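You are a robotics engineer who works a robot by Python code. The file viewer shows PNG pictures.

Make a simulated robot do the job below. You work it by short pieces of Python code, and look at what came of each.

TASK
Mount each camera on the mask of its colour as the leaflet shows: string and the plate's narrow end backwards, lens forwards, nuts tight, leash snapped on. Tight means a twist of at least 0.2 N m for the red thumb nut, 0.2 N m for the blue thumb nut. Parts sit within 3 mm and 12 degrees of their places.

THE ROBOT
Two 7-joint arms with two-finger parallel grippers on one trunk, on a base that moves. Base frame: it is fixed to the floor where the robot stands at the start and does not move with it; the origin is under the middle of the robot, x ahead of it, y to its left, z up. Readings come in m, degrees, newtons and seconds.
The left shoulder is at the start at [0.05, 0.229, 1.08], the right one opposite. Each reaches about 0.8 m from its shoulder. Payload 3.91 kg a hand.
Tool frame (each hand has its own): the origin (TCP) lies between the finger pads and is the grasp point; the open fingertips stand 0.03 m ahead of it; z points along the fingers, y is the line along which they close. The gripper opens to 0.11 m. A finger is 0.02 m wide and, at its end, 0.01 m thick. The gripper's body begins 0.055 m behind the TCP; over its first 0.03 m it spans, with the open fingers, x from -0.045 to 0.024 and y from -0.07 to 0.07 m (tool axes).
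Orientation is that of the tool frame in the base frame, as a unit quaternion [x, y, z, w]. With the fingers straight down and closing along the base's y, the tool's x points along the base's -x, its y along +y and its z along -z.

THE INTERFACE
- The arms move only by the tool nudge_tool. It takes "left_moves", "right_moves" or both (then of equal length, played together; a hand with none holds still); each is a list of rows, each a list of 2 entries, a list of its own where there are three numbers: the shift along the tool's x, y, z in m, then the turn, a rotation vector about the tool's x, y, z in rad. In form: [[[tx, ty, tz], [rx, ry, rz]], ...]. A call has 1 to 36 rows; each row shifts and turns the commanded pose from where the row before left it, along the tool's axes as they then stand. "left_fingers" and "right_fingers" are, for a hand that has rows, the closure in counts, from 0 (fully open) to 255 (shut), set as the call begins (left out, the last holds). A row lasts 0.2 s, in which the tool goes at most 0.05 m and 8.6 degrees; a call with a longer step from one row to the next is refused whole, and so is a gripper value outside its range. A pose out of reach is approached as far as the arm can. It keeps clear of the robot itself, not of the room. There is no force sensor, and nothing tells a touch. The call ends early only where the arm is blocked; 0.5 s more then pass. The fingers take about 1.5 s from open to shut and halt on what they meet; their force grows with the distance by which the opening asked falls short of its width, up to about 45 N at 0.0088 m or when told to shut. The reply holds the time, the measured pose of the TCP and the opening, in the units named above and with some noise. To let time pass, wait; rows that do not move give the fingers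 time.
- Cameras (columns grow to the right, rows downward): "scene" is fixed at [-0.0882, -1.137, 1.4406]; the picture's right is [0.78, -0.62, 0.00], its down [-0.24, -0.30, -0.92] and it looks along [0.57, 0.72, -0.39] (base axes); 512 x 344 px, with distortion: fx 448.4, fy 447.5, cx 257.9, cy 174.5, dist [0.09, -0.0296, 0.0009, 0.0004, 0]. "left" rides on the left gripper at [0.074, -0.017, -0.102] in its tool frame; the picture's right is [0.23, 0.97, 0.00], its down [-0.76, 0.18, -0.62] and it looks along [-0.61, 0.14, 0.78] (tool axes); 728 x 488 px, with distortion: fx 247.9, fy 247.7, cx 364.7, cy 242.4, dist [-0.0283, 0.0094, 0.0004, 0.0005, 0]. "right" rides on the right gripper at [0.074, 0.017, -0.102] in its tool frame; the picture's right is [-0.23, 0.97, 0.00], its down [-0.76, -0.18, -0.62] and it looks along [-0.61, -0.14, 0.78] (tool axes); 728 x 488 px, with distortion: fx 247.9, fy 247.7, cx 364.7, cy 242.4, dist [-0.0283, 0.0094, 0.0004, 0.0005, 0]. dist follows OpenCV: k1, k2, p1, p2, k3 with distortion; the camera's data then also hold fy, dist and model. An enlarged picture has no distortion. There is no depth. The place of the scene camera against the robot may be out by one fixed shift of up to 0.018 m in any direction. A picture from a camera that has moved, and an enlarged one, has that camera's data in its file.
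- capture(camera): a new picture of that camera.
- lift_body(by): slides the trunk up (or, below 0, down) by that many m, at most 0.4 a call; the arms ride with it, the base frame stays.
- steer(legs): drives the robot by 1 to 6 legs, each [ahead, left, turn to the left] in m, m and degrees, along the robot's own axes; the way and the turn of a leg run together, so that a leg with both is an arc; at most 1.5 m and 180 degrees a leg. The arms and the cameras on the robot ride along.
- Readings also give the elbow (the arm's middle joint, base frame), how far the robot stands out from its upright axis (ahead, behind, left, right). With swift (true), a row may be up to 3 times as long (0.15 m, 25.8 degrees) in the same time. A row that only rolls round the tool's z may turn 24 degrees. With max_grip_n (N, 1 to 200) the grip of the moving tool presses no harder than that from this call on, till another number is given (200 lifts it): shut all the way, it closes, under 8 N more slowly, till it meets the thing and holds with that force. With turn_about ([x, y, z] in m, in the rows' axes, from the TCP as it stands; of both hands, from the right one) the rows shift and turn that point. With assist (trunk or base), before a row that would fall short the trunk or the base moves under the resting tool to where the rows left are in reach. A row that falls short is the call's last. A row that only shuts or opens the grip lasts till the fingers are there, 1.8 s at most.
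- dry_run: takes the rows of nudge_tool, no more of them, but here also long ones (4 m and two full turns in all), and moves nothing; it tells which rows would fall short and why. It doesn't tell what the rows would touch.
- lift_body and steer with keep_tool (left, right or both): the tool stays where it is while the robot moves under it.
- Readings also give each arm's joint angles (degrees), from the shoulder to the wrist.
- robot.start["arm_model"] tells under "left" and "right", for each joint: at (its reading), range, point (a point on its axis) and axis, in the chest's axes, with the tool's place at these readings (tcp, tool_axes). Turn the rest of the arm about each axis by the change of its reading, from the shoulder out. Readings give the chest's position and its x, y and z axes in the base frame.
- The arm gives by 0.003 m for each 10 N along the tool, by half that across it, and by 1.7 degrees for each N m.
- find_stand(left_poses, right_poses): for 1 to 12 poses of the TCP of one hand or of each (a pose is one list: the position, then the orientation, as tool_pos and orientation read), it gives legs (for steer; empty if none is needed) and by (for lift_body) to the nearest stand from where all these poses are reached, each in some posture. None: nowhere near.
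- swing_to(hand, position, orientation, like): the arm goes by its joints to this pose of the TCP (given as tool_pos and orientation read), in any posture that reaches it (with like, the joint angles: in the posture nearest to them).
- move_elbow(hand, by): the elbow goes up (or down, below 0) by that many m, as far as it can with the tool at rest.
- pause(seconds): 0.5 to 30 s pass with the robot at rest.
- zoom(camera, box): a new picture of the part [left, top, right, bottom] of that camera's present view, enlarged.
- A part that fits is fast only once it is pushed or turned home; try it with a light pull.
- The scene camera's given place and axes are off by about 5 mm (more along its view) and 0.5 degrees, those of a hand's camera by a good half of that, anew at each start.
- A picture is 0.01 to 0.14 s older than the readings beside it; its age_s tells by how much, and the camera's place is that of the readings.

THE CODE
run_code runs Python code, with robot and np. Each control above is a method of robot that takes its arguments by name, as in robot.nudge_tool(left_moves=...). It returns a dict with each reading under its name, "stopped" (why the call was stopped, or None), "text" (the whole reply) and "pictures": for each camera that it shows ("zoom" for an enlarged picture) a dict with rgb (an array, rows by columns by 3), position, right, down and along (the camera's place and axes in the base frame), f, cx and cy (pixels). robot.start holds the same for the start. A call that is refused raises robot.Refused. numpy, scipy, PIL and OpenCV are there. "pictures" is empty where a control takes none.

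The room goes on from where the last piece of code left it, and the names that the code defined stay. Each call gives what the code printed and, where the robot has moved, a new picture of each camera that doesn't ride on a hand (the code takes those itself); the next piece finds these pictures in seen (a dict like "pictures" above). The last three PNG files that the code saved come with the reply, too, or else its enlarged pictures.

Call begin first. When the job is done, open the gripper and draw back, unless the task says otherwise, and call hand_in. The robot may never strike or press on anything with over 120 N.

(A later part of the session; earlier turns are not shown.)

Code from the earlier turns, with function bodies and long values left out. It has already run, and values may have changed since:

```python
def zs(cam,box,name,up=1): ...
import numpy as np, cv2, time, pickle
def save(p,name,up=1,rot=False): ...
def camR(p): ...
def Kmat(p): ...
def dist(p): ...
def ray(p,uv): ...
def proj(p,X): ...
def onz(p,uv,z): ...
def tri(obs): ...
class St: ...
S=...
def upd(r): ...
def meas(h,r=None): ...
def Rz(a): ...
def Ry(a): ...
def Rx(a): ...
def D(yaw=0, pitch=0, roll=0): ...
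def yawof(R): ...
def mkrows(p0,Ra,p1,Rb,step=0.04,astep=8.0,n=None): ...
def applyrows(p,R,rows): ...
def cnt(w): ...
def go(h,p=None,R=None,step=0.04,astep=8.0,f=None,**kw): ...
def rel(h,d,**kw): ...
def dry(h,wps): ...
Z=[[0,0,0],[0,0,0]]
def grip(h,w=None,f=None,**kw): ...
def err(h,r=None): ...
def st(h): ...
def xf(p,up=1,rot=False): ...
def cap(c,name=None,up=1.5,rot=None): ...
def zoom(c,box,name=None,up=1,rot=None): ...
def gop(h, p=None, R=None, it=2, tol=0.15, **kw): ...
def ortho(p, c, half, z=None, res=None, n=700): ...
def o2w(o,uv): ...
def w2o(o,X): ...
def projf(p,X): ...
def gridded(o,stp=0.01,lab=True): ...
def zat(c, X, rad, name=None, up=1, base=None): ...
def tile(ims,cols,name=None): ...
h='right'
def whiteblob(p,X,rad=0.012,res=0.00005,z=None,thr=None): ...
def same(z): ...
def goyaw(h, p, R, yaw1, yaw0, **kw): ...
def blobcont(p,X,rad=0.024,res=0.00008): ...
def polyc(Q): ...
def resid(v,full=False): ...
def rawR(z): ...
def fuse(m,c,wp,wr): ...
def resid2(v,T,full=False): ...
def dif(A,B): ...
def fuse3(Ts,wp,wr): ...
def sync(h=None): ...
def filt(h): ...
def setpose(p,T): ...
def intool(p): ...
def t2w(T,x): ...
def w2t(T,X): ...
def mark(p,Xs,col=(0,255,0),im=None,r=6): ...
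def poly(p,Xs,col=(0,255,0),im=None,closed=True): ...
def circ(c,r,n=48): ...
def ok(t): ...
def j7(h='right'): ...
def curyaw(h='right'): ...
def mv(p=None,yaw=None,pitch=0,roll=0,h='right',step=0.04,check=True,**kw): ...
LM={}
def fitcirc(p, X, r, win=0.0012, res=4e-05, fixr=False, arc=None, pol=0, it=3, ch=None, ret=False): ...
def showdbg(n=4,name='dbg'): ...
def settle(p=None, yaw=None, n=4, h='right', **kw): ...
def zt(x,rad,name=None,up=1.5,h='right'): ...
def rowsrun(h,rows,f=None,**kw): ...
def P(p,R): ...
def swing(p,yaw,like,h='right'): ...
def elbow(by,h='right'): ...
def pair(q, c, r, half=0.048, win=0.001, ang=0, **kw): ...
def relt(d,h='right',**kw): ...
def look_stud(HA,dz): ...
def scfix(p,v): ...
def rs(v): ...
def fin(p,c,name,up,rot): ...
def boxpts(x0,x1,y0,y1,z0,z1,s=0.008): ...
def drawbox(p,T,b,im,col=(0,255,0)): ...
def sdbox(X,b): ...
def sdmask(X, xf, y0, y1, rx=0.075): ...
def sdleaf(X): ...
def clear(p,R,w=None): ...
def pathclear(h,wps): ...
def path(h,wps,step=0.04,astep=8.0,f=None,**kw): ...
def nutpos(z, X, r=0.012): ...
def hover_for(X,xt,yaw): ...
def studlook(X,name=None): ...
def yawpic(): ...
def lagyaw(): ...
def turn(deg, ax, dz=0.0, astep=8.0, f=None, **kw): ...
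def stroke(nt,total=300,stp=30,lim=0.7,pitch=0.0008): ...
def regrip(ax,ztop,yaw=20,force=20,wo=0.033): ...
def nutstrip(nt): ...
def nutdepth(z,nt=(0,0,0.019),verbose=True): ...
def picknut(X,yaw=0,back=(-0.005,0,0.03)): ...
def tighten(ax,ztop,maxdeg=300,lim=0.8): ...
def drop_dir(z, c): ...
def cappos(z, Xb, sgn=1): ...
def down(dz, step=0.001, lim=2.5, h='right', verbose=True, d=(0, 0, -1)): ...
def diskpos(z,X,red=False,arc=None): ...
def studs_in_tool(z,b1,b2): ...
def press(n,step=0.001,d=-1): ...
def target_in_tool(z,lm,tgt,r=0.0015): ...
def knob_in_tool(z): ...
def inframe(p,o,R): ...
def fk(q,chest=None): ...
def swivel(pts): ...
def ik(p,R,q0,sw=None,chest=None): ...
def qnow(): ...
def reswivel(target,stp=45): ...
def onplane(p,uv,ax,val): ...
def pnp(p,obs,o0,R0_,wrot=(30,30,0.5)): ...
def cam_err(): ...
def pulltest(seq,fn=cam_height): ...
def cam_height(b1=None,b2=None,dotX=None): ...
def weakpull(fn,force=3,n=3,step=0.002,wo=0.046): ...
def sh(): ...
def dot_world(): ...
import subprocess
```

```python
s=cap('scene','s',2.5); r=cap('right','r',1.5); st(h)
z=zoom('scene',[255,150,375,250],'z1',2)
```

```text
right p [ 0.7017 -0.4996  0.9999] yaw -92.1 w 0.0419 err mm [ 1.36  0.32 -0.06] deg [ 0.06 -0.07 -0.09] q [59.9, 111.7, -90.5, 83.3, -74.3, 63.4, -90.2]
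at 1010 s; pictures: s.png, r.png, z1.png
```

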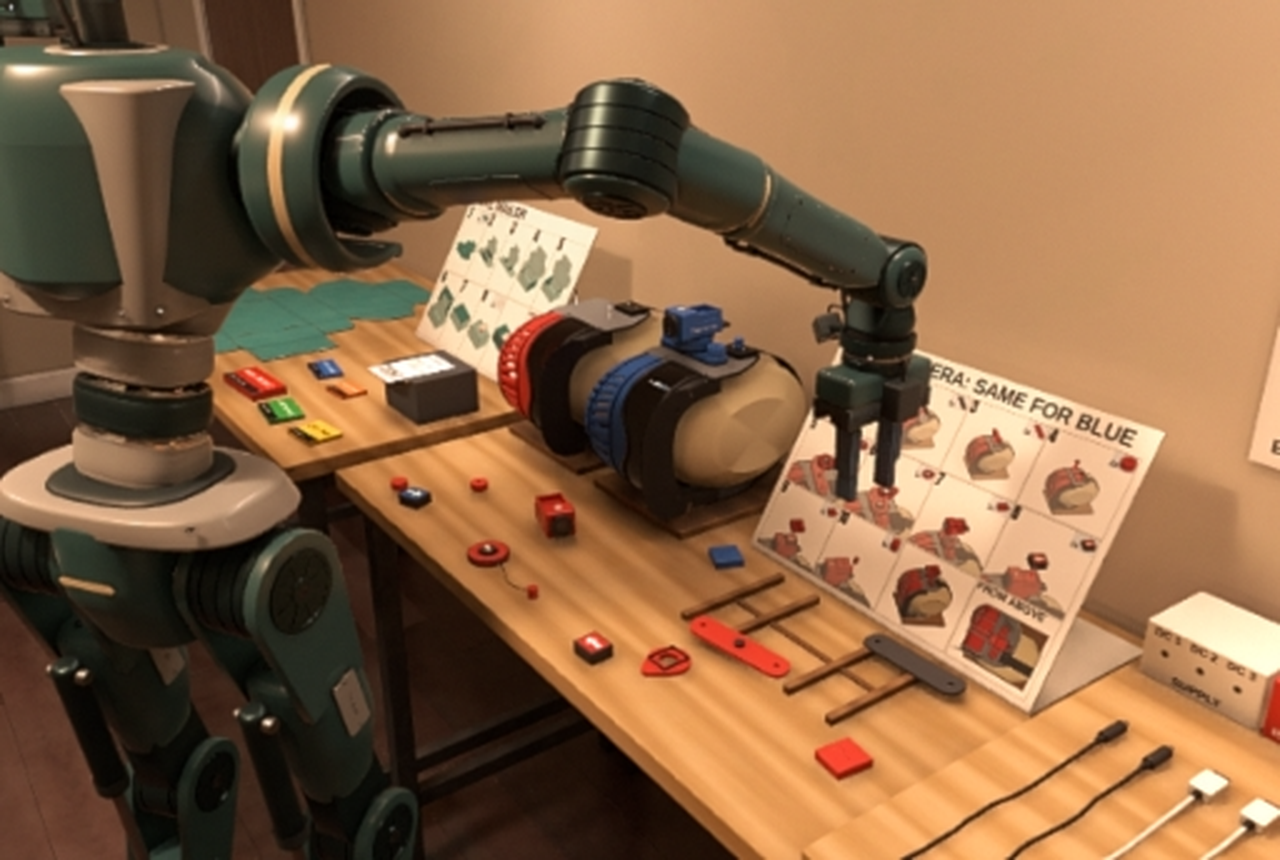

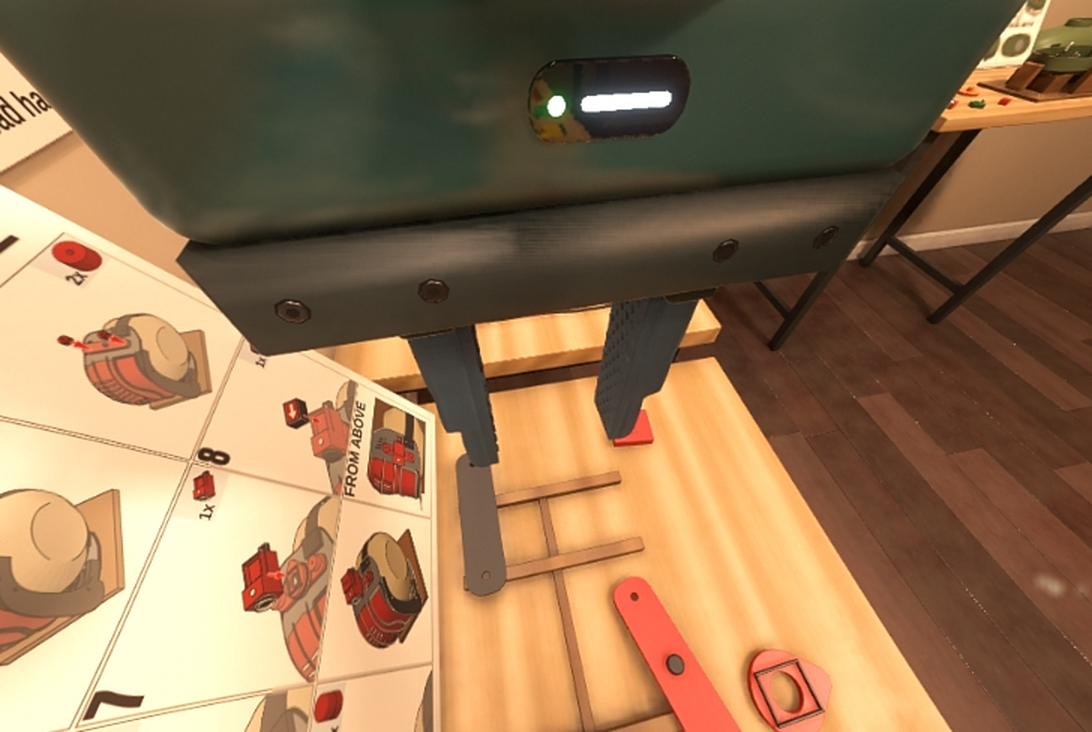

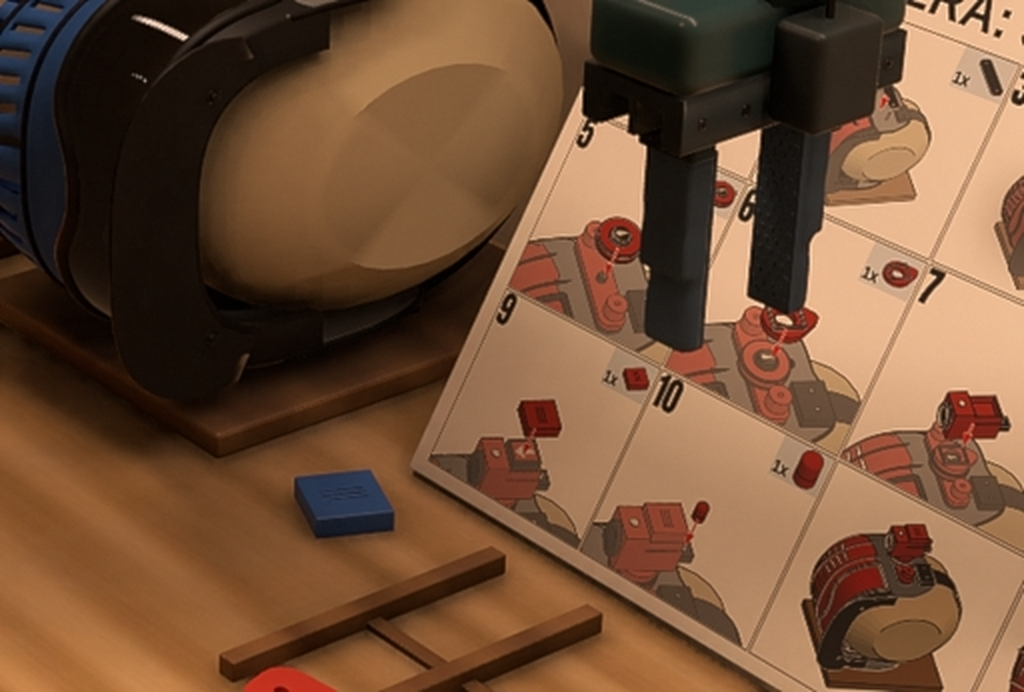

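```python
print(clear(np.array([0.7513,-0.52,0.798]),D(-92),0.042), clear(np.array([0.7513,-0.52,0.798]),D(-92,0,5),0.042), clear(np.array([0.7513,-0.52,0.798]),D(-92,0,-5),0.042))
settle([0.735,-0.52,0.85],-92); st(h)
z=zat(h,[0.7513,-0.54,0.774],0.07,'z1',1.5)
o=ortho(z,[0.74,-0.54,0.774],(0.05,0.08),n=1100); save(gridded(o),'o.png')
```

```text
(np.float64(0.006008613468878737), 'leaf') (np.float64(0.006404570720727756), 'leaf') (np.float64(0.004929131759431617), 'leaf')
right p [ 0.7352 -0.5205  0.851 ] yaw -91.9 w 0.0419 err mm [ 0.2 -0.5  1. ] deg [ 0.08 -0.08  0.06] q [55.2, 85.4, -115.5, 52.4, -45.1, 44.4, -110.0]
at 1014 s; pictures: scene, z1.png, o.png
```

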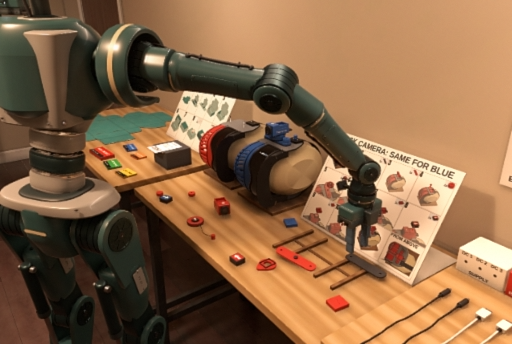

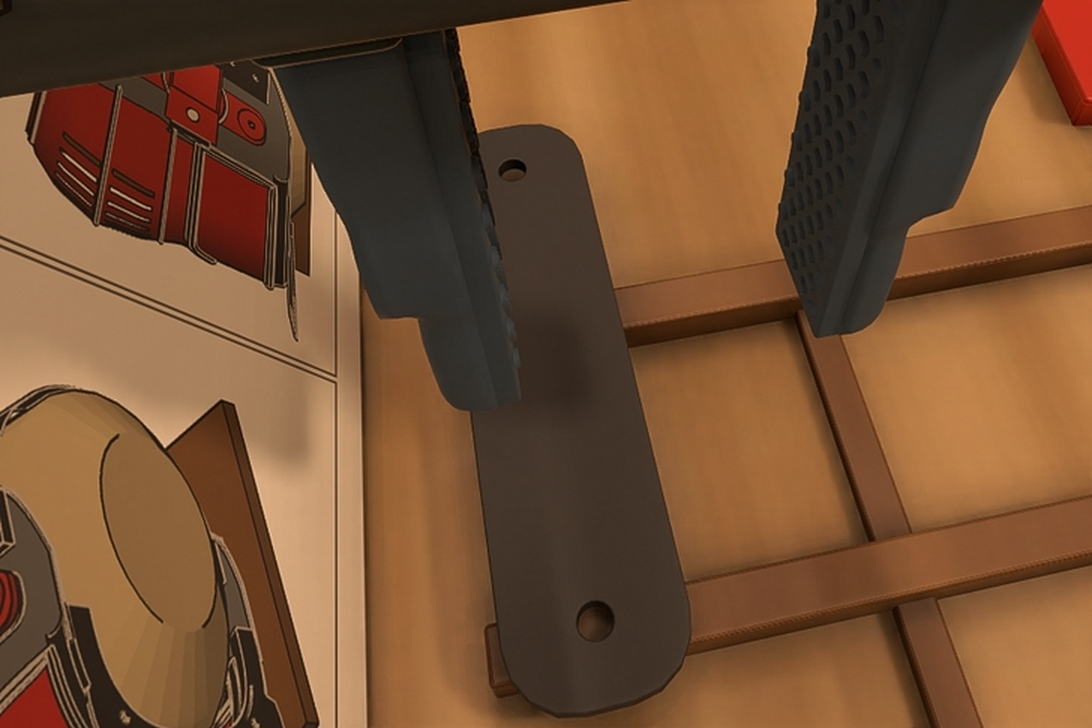

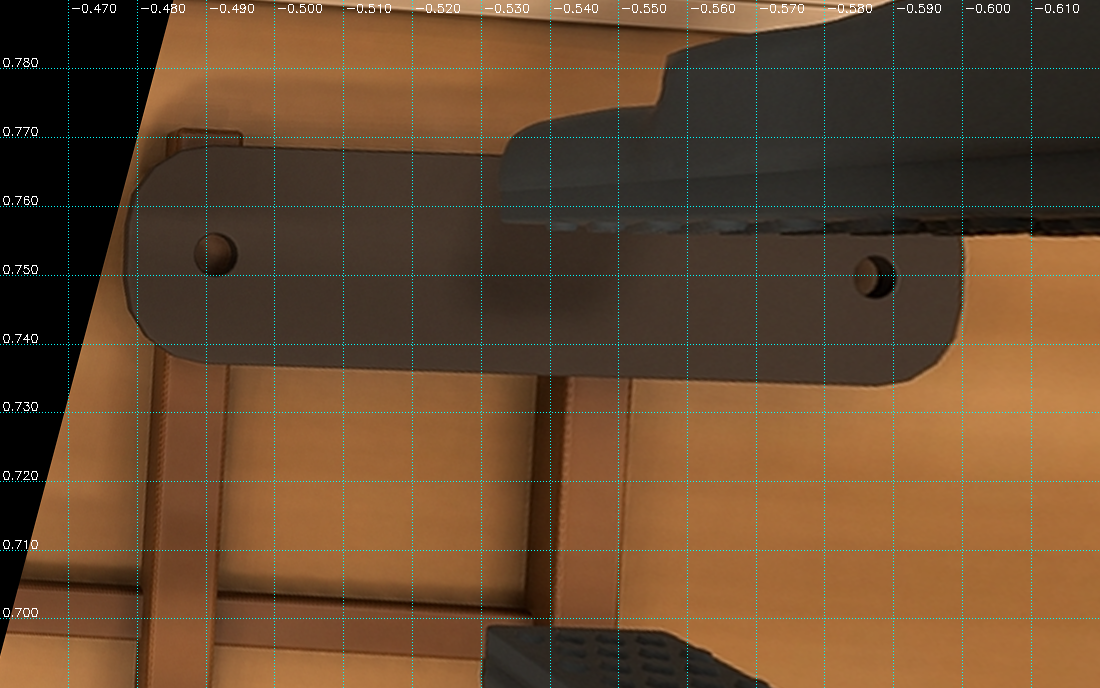

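```python
q=intool(S.pics['r'])
for uv in [(500,321),(550,314),(590,308)]: print(onz(q,uv,0.024))
A,B=pair(z,[0.7513,-0.5395,0.774],0.0032,ang=88)
PC=(A+B)/2; u=(A-B)/np.linalg.norm(A-B); print(PC,np.degrees(np.arctan2(u[1],u[0])))
G=PC+u*0.013; print(G,clear(np.array([G[0],G[1],0.798]),D(-92),0.042))
```

```text
[-0.0596  0.0101  0.024 ]
[-0.059  -0.0146  0.024 ]
[-0.0589 -0.0351  0.024 ]
pair [ 752.96 -491.4   773.88] [ 749.68 -587.34  773.88] r 3.20 3.16 q 0.90 0.99
[ 0.7513 -0.5394  0.7739] 88.0386073748287
[ 0.7518 -0.5264  0.7739] (np.float64(0.005167836637467664), 'leaf')
at 1014 s; pictures: none, as the robot has not moved
```

```python
G=PC+u*0.012
S.minclear=0.004
grip(h,0.041)
mv([G[0],G[1],0.825],-92); settle([G[0],G[1],0.812],-92,n=2)
z=zt([0,0,0.03],0.05,'z1'); A,B=pair(z,PC,0.0032,ang=88); st(h)
lag=down(0.0135,step=0.0027,lim=2.2)
s=zat('scene',[0.7513,-0.53,0.80],0.09,'z2',2)
```

```text
pair [ 752.6  -491.25  774.29] [ 749.11 -587.19  774.29] r 2.68 3.15 q 0.71 0.86
right p [ 0.7502 -0.5276  0.8119] yaw -91.9 w 0.0419 err mm [-1.53 -0.22 -0.1 ] deg [ 0.   -0.    0.06] q [42.9, 72.8, -113.6, 32.4, -27.6, 47.8, -121.4]
z:lag 809.3:2.1 806.6:0.1 803.9:0.7 801.2:1.8 798.5:1.3 | err [-0.4 -0.2  1.3] [-0.    0.   -0.11]
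at 1020 s; pictures: scene, z1.png, z2.png
```

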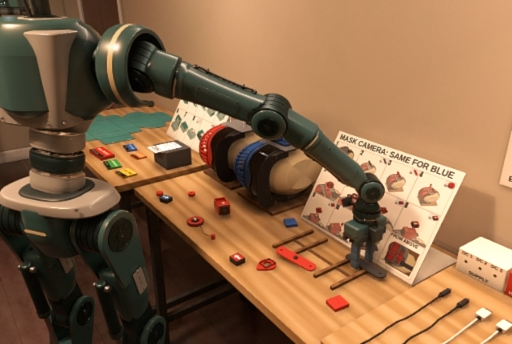

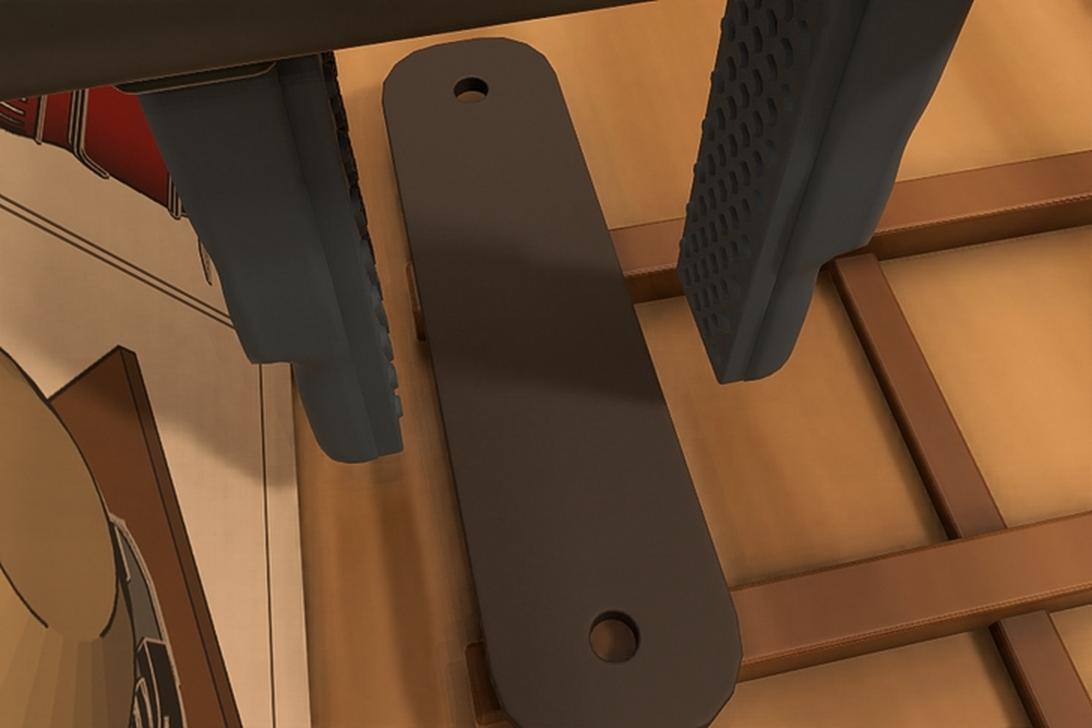

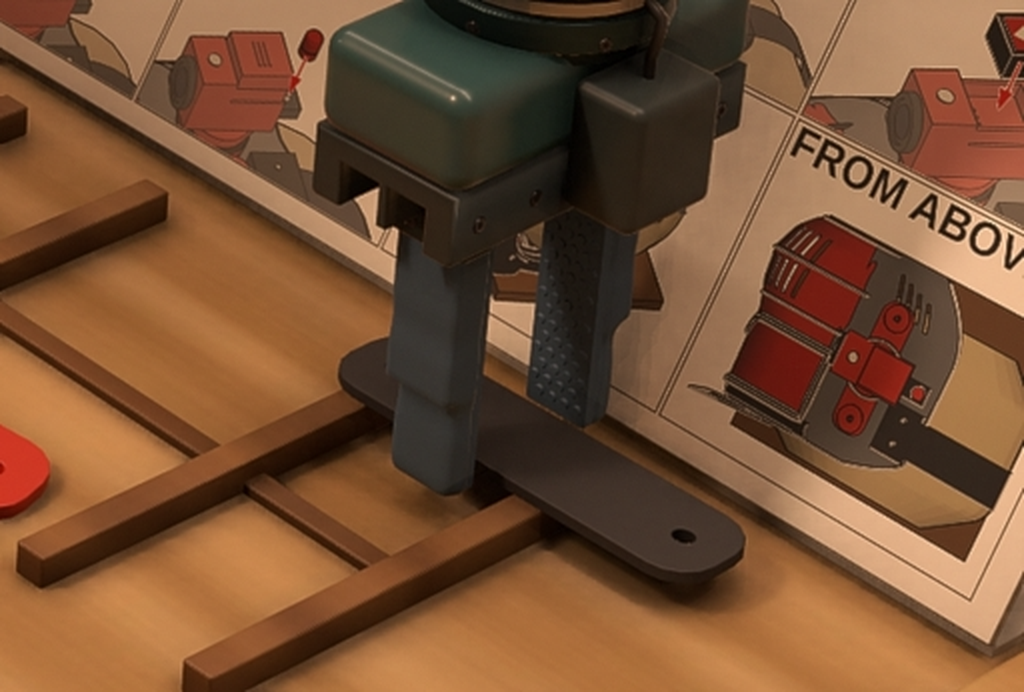

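```python
S.minclear=0.003
rel(h,[0,0,-0.001]); st(h)
print(grip(h,0.0,max_grip_n=20)); rowsrun(h,[Z,Z]); st(h)
rel(h,[-0.004,0,0.012],step=0.004); S.free=True; S.n[h]=2
rel(h,[-0.03,0,0.04],step=0.015); S.minclear=0.005
z=zt([0,0,0.025],0.055,'z1'); q=intool(z)
a=fitcirc(q,[0.036,0,0.024],0.0032,win=0.002); print(a); showdbg(1); st(h)
s=zat('scene',S.cmd[h][0]+[0,0,-0.02],0.09,'z2',2)
```

```text
right p [ 0.752  -0.5276  0.799 ] yaw -92.1 w 0.0419 err mm [ 0.27 -0.22  1.5 ] deg [-0.    0.   -0.11] q [38.4, 68.7, -111.7, 25.6, -23.7, 49.5, -123.9]
0.0312
right p [ 0.7521 -0.5276  0.7991] yaw -92.1 w 0.0312 err mm [ 0.37 -0.22  1.6 ] deg [-0.48  0.33 -0.11] q [38.7, 68.6, -112.1, 25.6, -24.4, 49.5, -123.3]
(array([0.0364, 0.0005, 0.024 ]), np.float64(0.0025565257984644), np.float64(0.7166666666666667))
right p [ 0.7173 -0.5273  0.8513] yaw -92.1 w 0.0312 err mm [-0.29  0.05  1.2 ] deg [-0.32  0.22 -0.07] q [53.4, 88.0, -114.6, 55.8, -46.1, 42.7, -109.7]
at 1025 s; pictures: scene, z1.png, dbg.png, z2.png
```

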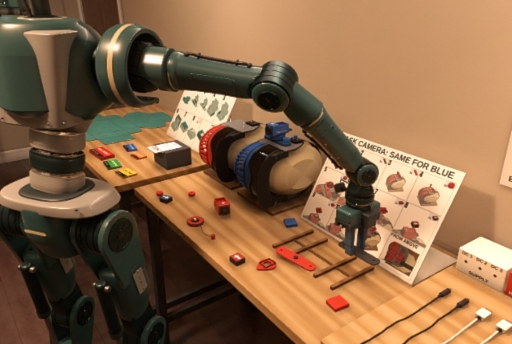

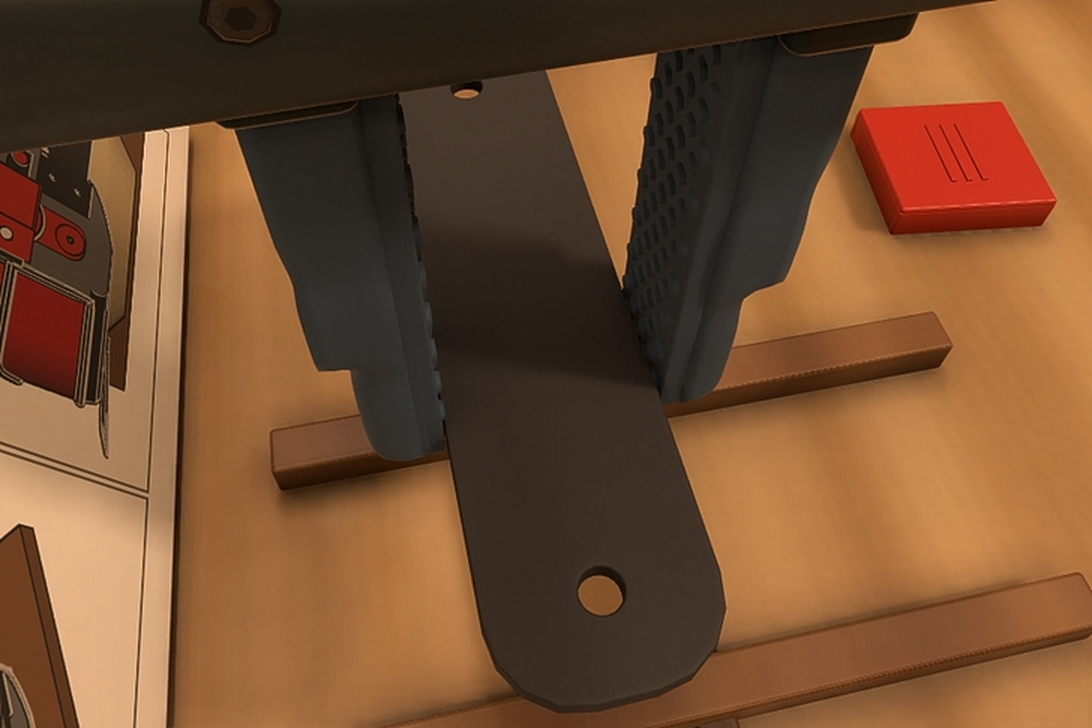

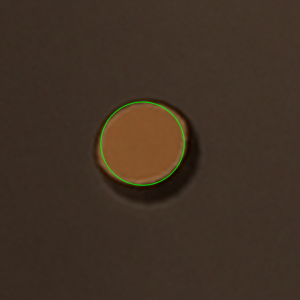

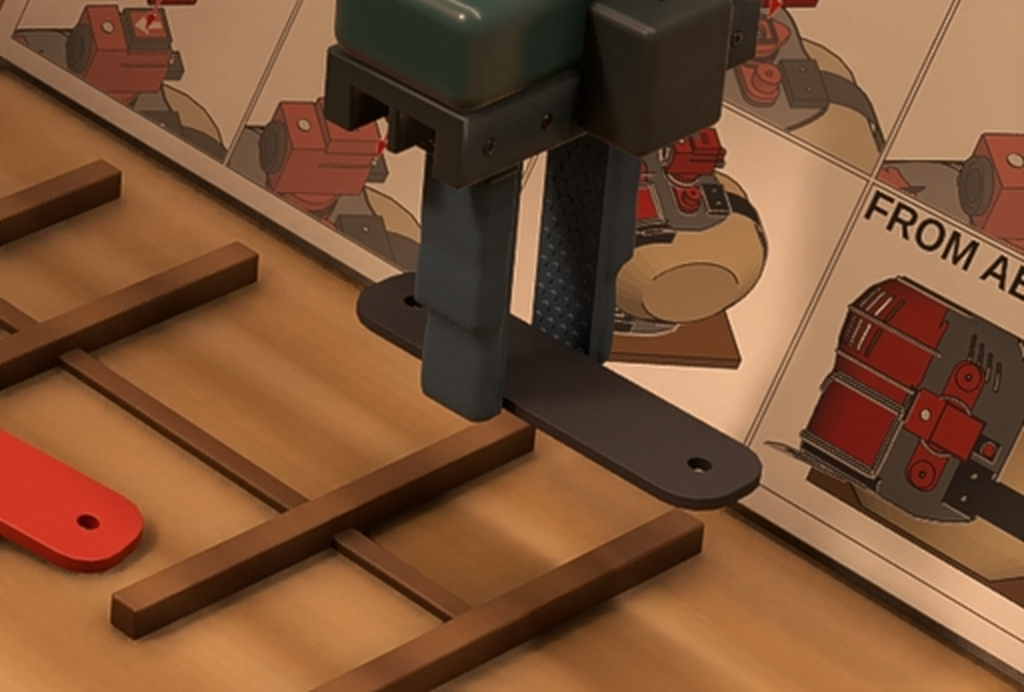

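```python
HA=fitcirc(q,[0.036,0,0.024],0.0032,win=0.0012,arc=(-75,75),pol=-1,fixr=True); print(HA)
HB=fitcirc(q,[-0.060,0,0.024],0.0032,win=0.002,arc=(-55,55),pol=-1,fixr=True); print(HB); showdbg(2)
print(np.linalg.norm(HA[0]-HB[0]))
mv([0.64,-0.45,1.05],-92,step=0.03); st(h); print(swivel(fk(qnow())[2]))
print(S.last['text'])
```

```text
(array([0.0357, 0.0002, 0.024 ]), 0.0032, np.float64(0.8166666666666667))
(array([-0.0595,  0.    ,  0.024 ]), 0.0032, np.float64(0.8583333333333333))
0.09512240387578605
right p [ 0.6415 -0.4488  1.0495] yaw -91.9 w 0.0312 err mm [ 1.12  0.9  -0.37] deg [0.   0.12 0.04] q [57.6, 125.7, -84.9, 106.3, -77.2, 64.6, -79.5]
62.03785609430631
time: 1027.0
left_tool_pos: [0.2726, 0.5193, 1.2973]
left_orientation: [-0.258, 0.966, 0.001, 0.0]
left_width: 0.1098
left_joint angles: [168.9, 76.9, -137.2, 107.7, -66.3, 114.6, -150.8]
left_elbow: [0.0037, 0.4968, 1.3543]
right_tool_pos: [0.6415, -0.4488, 1.0495]
right_orientation: [0.719, 0.695, -0.001, -0.001]
right_width: 0.0312
right_joint angles: [57.6, 125.7, -84.9, 106.3, -77.2, 64.6, -79.5]
right_elbow: [0.3706, -0.4719, 1.3656]
right joints allow a turn about the tool's z of: [340.0, -90.0]
trunk travel left (down, up): [-0.496, 0.007]
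robot x, y, heading: [0.2019, -0.0001, 30.0]
stands out: [0.371, 0.295, 0.593, 0.661]
chest position: [0.1986, -0.0012, 1.2753]
chest axes: [[0.8661, 0.4999, 0.0], [-0.4999, 0.8661, 0.0004], [0.0002, -0.0003, 1.0]]
at 1027 s; pictures: scene, dbg.png
```

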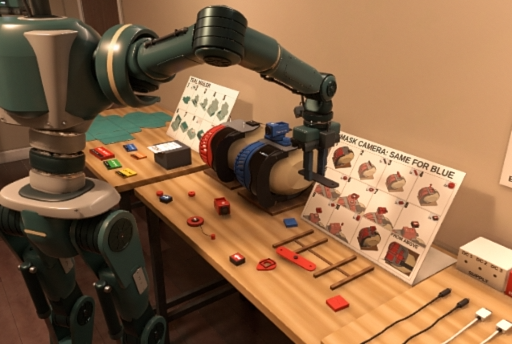

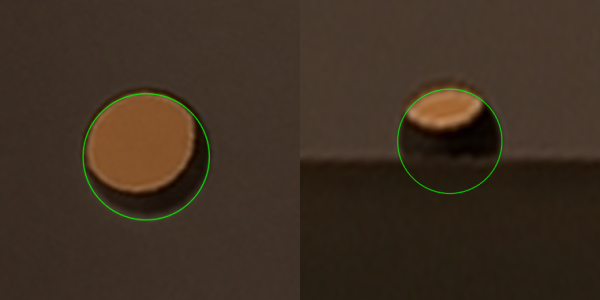

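```python
o_=q['position']; sc=0.096/np.linalg.norm(HA[0]-HB[0]); HA=o_+(HA[0]-o_)*sc; HB=o_+(HB[0]-o_)*sc; print(HA,HB)
mv([0.64,-0.40,1.12],-92,step=0.03); st(h)
l=cap('left','l',1.5); r=cap('right','r',1.5)
```

```text
[0.0353 0.     0.0252] [-0.0607 -0.0002  0.0252]
right p [ 0.6406 -0.3992  1.1202] yaw -91.9 w 0.0312 err mm [0.48 0.64 0.16] deg [0.   0.13 0.04] q [55.5, 129.2, -69.7, 114.3, -73.5, 74.9, -71.3]
at 1028 s; pictures: scene, l.png, r.png
```

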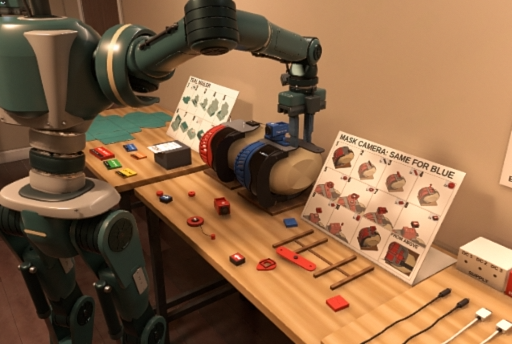

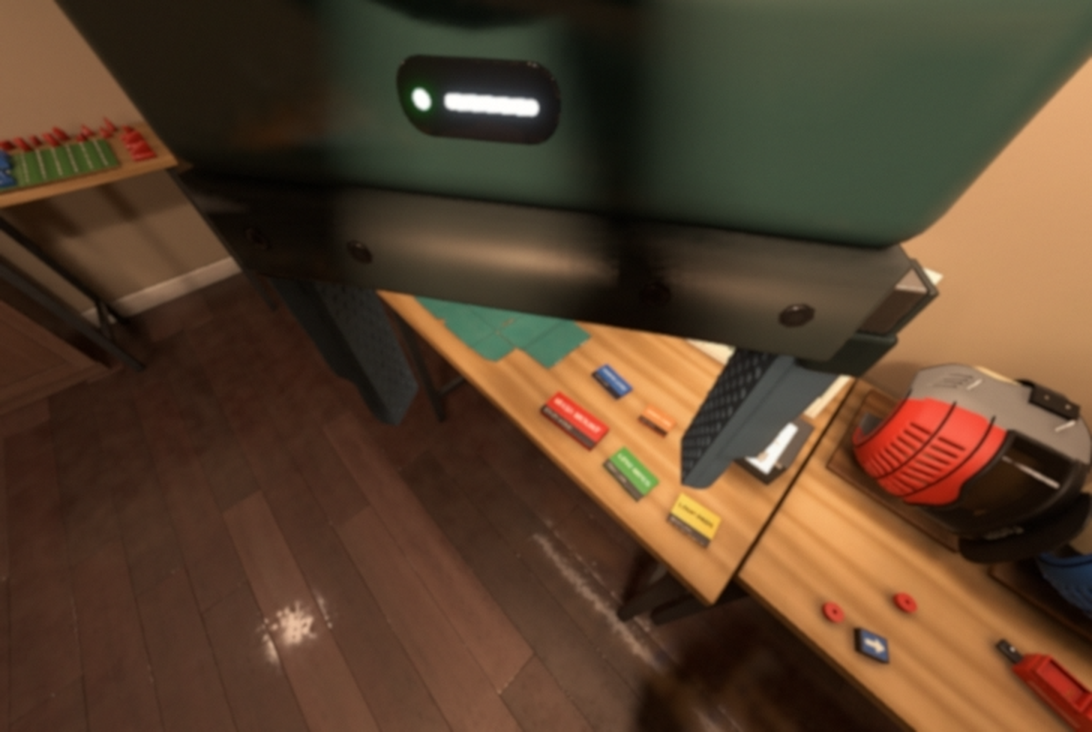

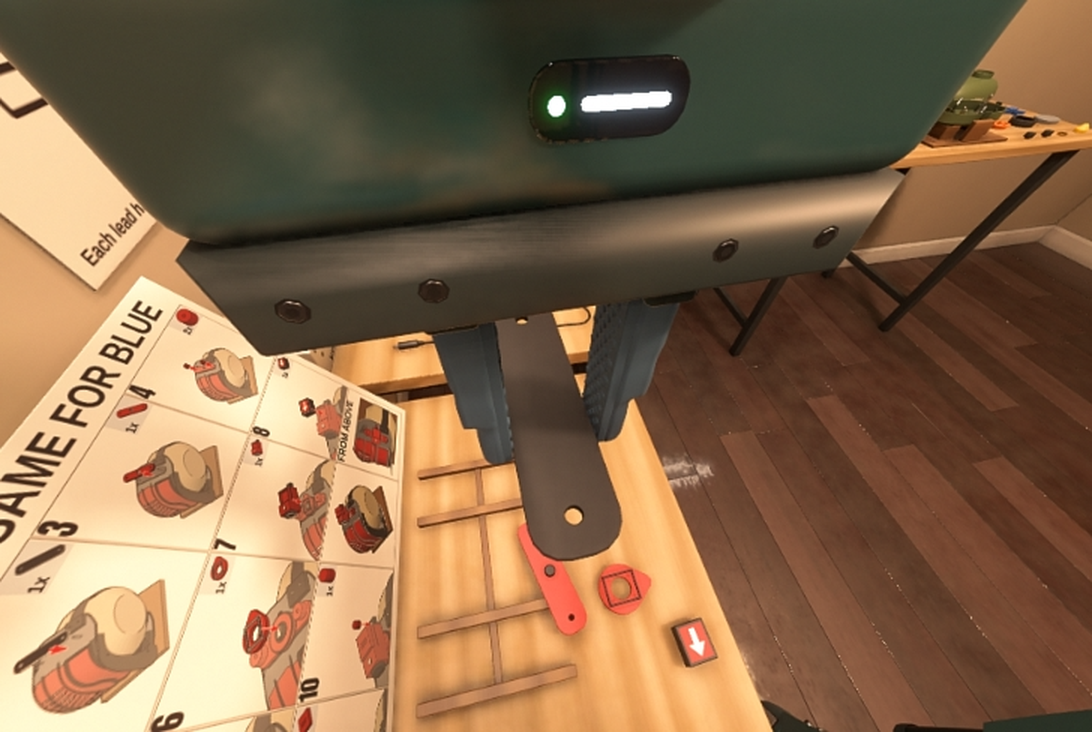

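```python
r=upd(robot.steer(legs=[[0,0,25]])); print(r['stopped'],r['robot x, y, heading']); sync(); S.yaw=-67; st(h); print(r['text'][:200])
print(swivel(fk(qnow())[2]))
for p in ([0.845,0.172,1.06],[0.869,0.172,1.0],[0.874,0.22,1.01]): print(dry(h,[(np.array(p),D(-93))]))
```

```text
None [0.1974, -0.0034, 55.0]
right p [ 0.7665 -0.1746  1.1203] yaw -66.9 w 0.0312 err mm [0. 0. 0.] deg [0. 0. 0.] q [55.4, 129.1, -69.7, 114.2, -73.5, 74.9, -71.3]
time: 1029.8
left_tool_pos: [0.0449, 0.5035, 1.2967]
left_orientation: [-0.462, 0.887, 0.0, 0.001]
left_width: 0.1098
left_joint angles: [169.0, 77.1, -137.2, 107.8, -66.3, 114.6, -150.8]
left_elbow: 
68.2971656926077
every row is in reach
every row is in reach
every row is in reach
at 1030 s; pictures: scene
```

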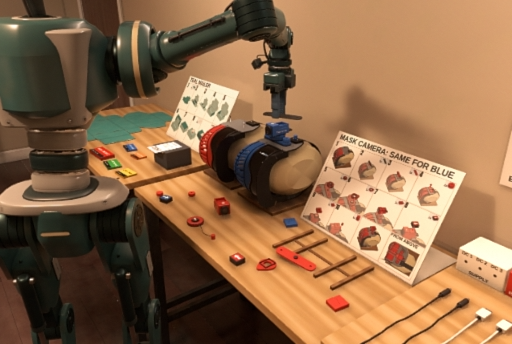

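```python
mv([0.80,0.10,1.12],-93,step=0.03); settle([0.835,0.185,1.055],-93); st(h); print(swivel(fk(qnow())[2]))
z=zat(h,[0.869,0.172,0.985],0.065,'z1',1.5)
o=ortho(z,[0.869,0.172,0.989],(0.05,0.08),n=1100); save(gridded(o),'o.png')
```

```text
right p [0.8354 0.1836 1.0546] yaw -93.2 w 0.0312 err mm [ 0.4 -1.4 -0.4] deg [-0.    0.   -0.24] q [59.9, 53.2, -46.0, 76.7, -111.9, 103.6, -17.8]
115.53498500459733
at 1036 s; pictures: scene, z1.png, o.png
```

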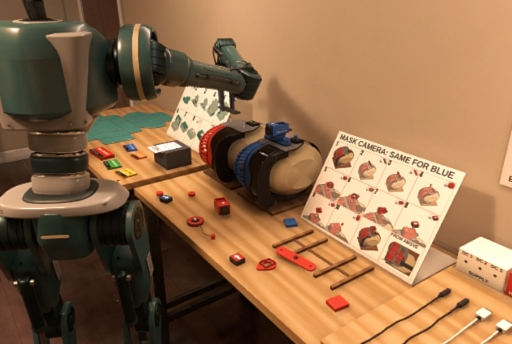

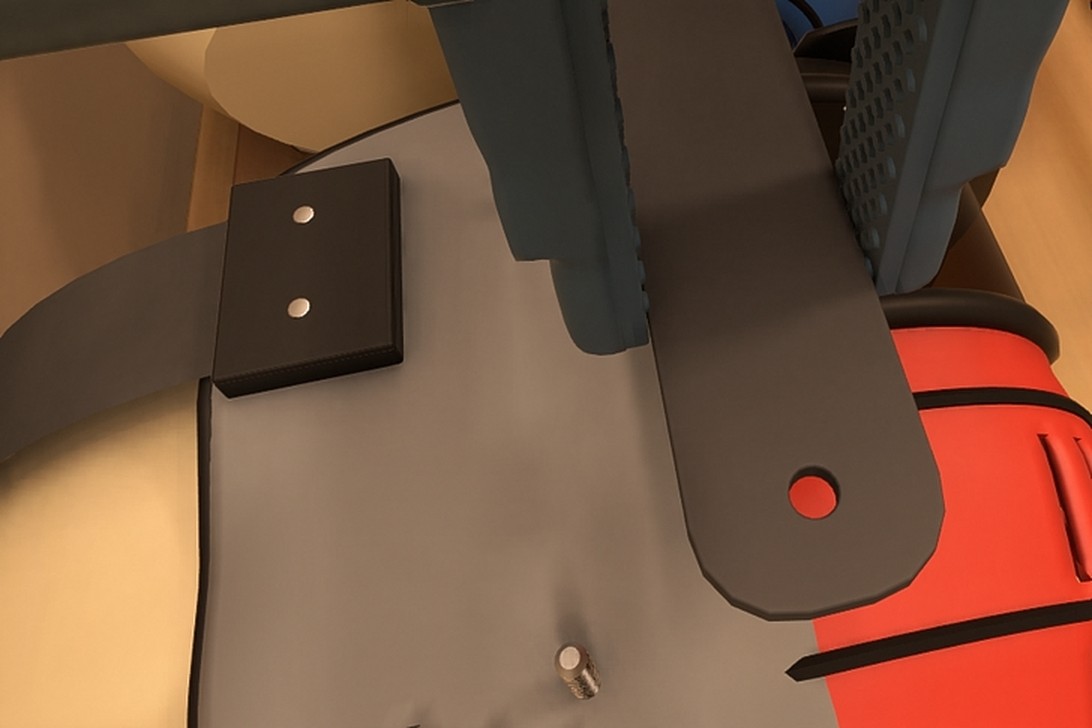

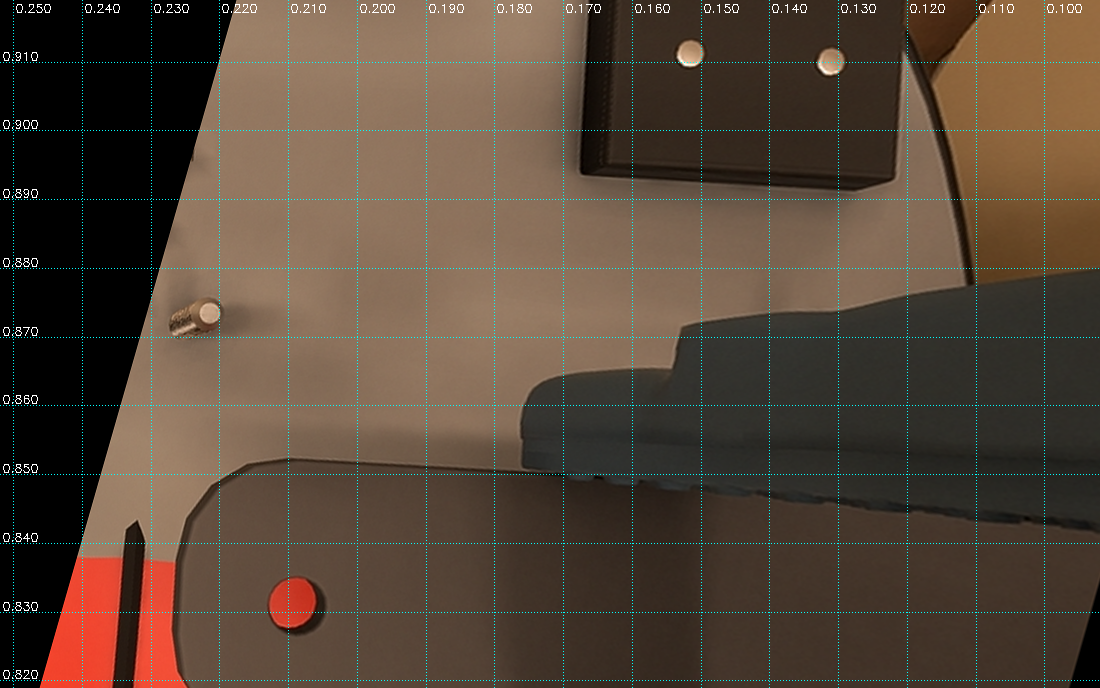

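```python
print(S.last['right_elbow'])
reswivel(85)
settle([0.895,0.185,1.030],-93); st(h); print(swivel(fk(qnow())[2]),S.last['right_elbow'])
z=zt([0.0,0,0.035],0.06,'z1')
o=ortho(z,[0.869,0.172,0.989],(0.05,0.08),n=1100); save(gridded(o),'o.png')
```

```text
[0.7131, -0.0842, 1.1841]
-> 85 [ 92.  59. -97.  77. -88.  85. -15.]
right p [0.8355 0.1847 1.0562] yaw -92.8 w 0.0312 err mm [0. 0. 0.] deg [0. 0. 0.] q [86.8, 59.4, -91.2, 77.0, -90.9, 85.6, -14.6]
right p [0.8954 0.1853 1.0292] yaw -92.8 w 0.0312 err mm [ 0.4  0.3 -0.8] deg [-0.16  0.17  0.16] q [82.5, 52.4, -88.5, 55.9, -91.4, 84.0, -28.7]
88.15152174761991 [0.7214, -0.0578, 1.2509]
at 1041 s; pictures: scene, z1.png, o.png
```

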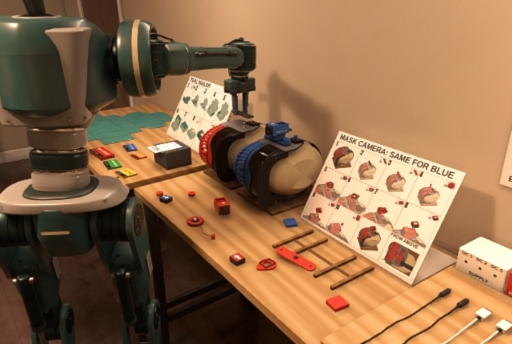

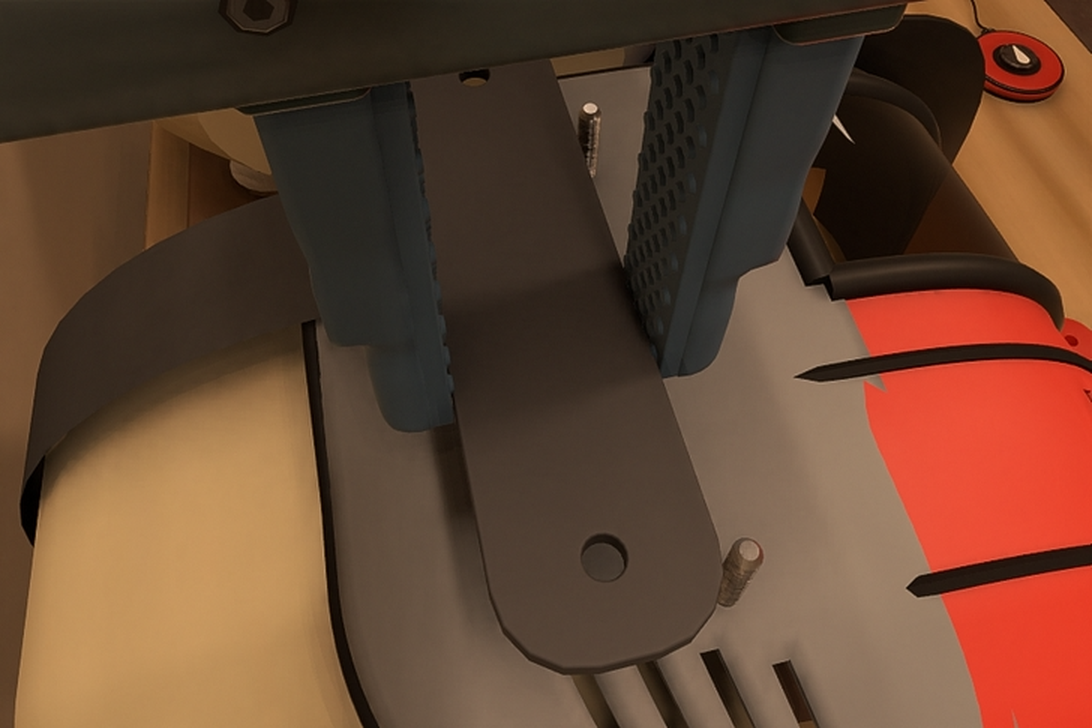

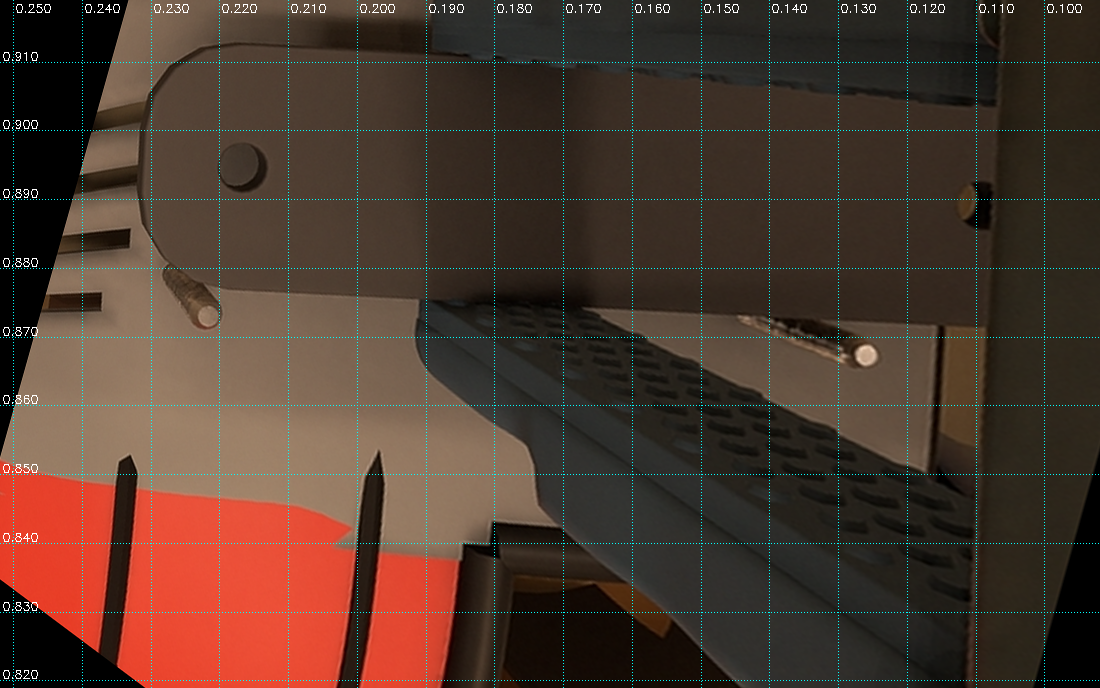

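```python
LM['r1']=np.array([0.8731,0.2217,0.9892]); LM['r2']=np.array([0.8674,0.126,0.9892])
def studs2(z,b1,b2):
    q=intool(z); x1=w2t(z['T'],b1); x2=w2t(z['T'],b2); d=x1-x2
    return pair(q,(x1+x2)/2,0.0015,win=0.0013,ang=np.degrees(np.arctan2(d[1],d[0])),pol=-1)
A,B=studs2(z,LM['r1'],LM['r2']); showdbg(2)
print(t2w(z['T'],A),t2w(z['T'],B),t2w(S.cmd[h],A),t2w(S.cmd[h],B))
angS=np.degrees(np.arctan2(*(A-B)[[1,0]])); angH=np.degrees(np.arctan2(*(HA-HB)[[1,0]])); print(angS,angH)
LM['r1']=t2w(S.cmd[h],A); LM['r2']=t2w(S.cmd[h],B)
ya=-93-(angS-angH); print('yaw',ya)
settle([0.895,0.186,1.028],ya,n=2)
z=zt([0.0,0,0.035],0.06,'z1'); A,B=studs2(z,LM['r1'],LM['r2']); print(t2w(S.cmd[h],A),t2w(S.cmd[h],B)); print((A-HA)*1000,(B-HB)*1000)
```

```text
pair [ 35.21 -24.28  40.82] [-60.79 -25.1   40.82] r 1.49 1.51 q 1.00 1.00
[0.8729 0.2216 0.9885] [0.8672 0.1257 0.9887] [0.8726 0.2214 0.9892] [0.8668 0.1256 0.9892]
0.4879691161750952 0.10866537503423723
yaw -93.37930374114086
pair [ 35.28 -23.33  38.98] [-60.72 -23.45  38.98] r 1.49 1.51 q 1.00 1.00
[0.8738 0.2226 0.989 ] [0.868  0.1268 0.989 ]
[ -0.0458 -23.3516  13.8123] [ -0.0459 -23.2936  13.8123]
at 1044 s; pictures: scene, dbg.png, z1.png
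```

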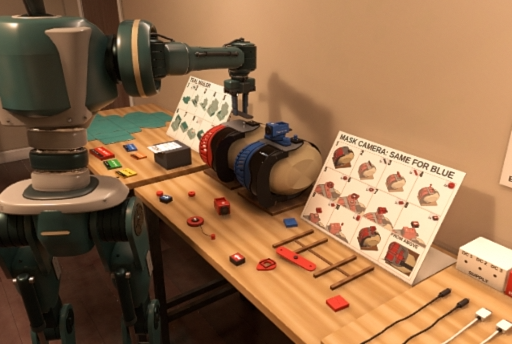

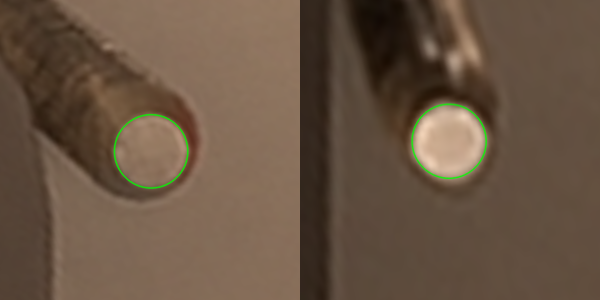

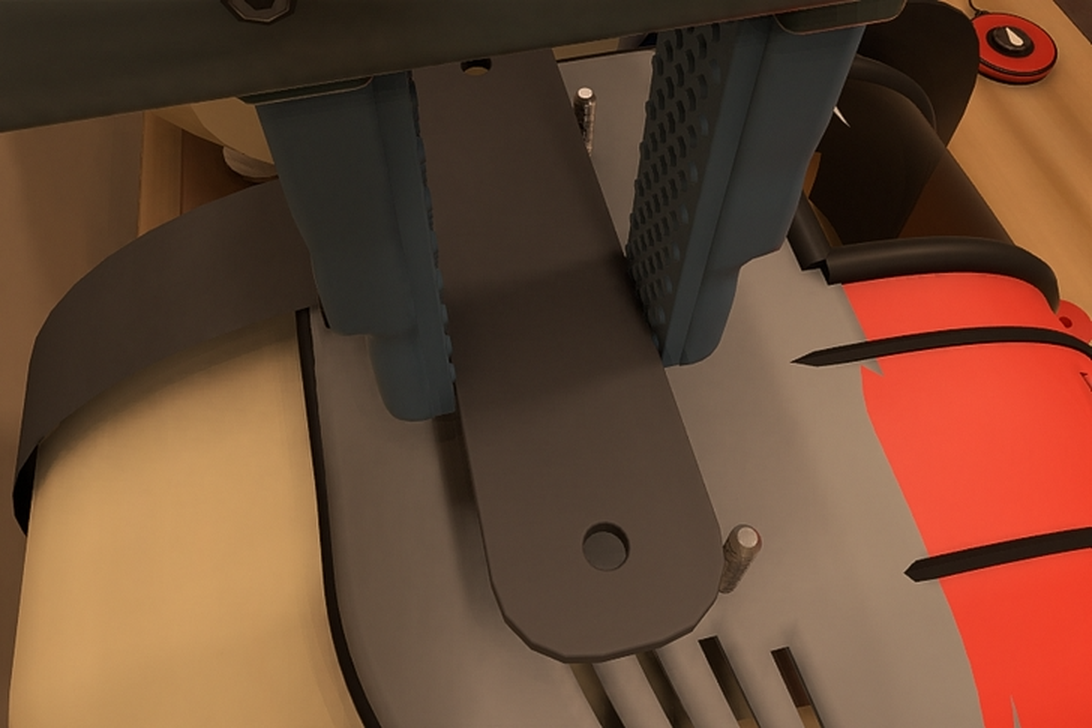

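```python
LM['r1']=(LM['r1']+t2w(S.cmd[h],A))/2; LM['r2']=(LM['r2']+t2w(S.cmd[h],B))/2; print(LM['r1'],LM['r2'])
R=D(ya); p=LM['r1']-R@HA; p[2]=1.0205
go(h,[p[0],p[1],1.026],R); go(h,p,R); st(h)
z=zt([0.035,0,0.028],0.012,'z1'); q=intool(z); e=fitcirc(q,HA+[0,0,0.006],0.0015,win=0.0012,pol=-1); print((e[0]-HA)*1000,e[1:]); showdbg(1)
```

```text
[0.8732 0.222  0.9891] [0.8674 0.1262 0.9891]
right p [0.8705 0.186  1.0205] yaw -93.3 w 0.0312 err mm [-0.47 -0.6   0.  ] deg [0.07 0.06 0.04] q [82.7, 55.5, -89.1, 64.8, -91.4, 83.6, -22.4]
[ 0.5218 -0.1695  6.    ] (np.float64(0.0017710017219810961), np.float64(0.7083333333333334))
at 1045 s; pictures: scene, z1.png, dbg.png
```

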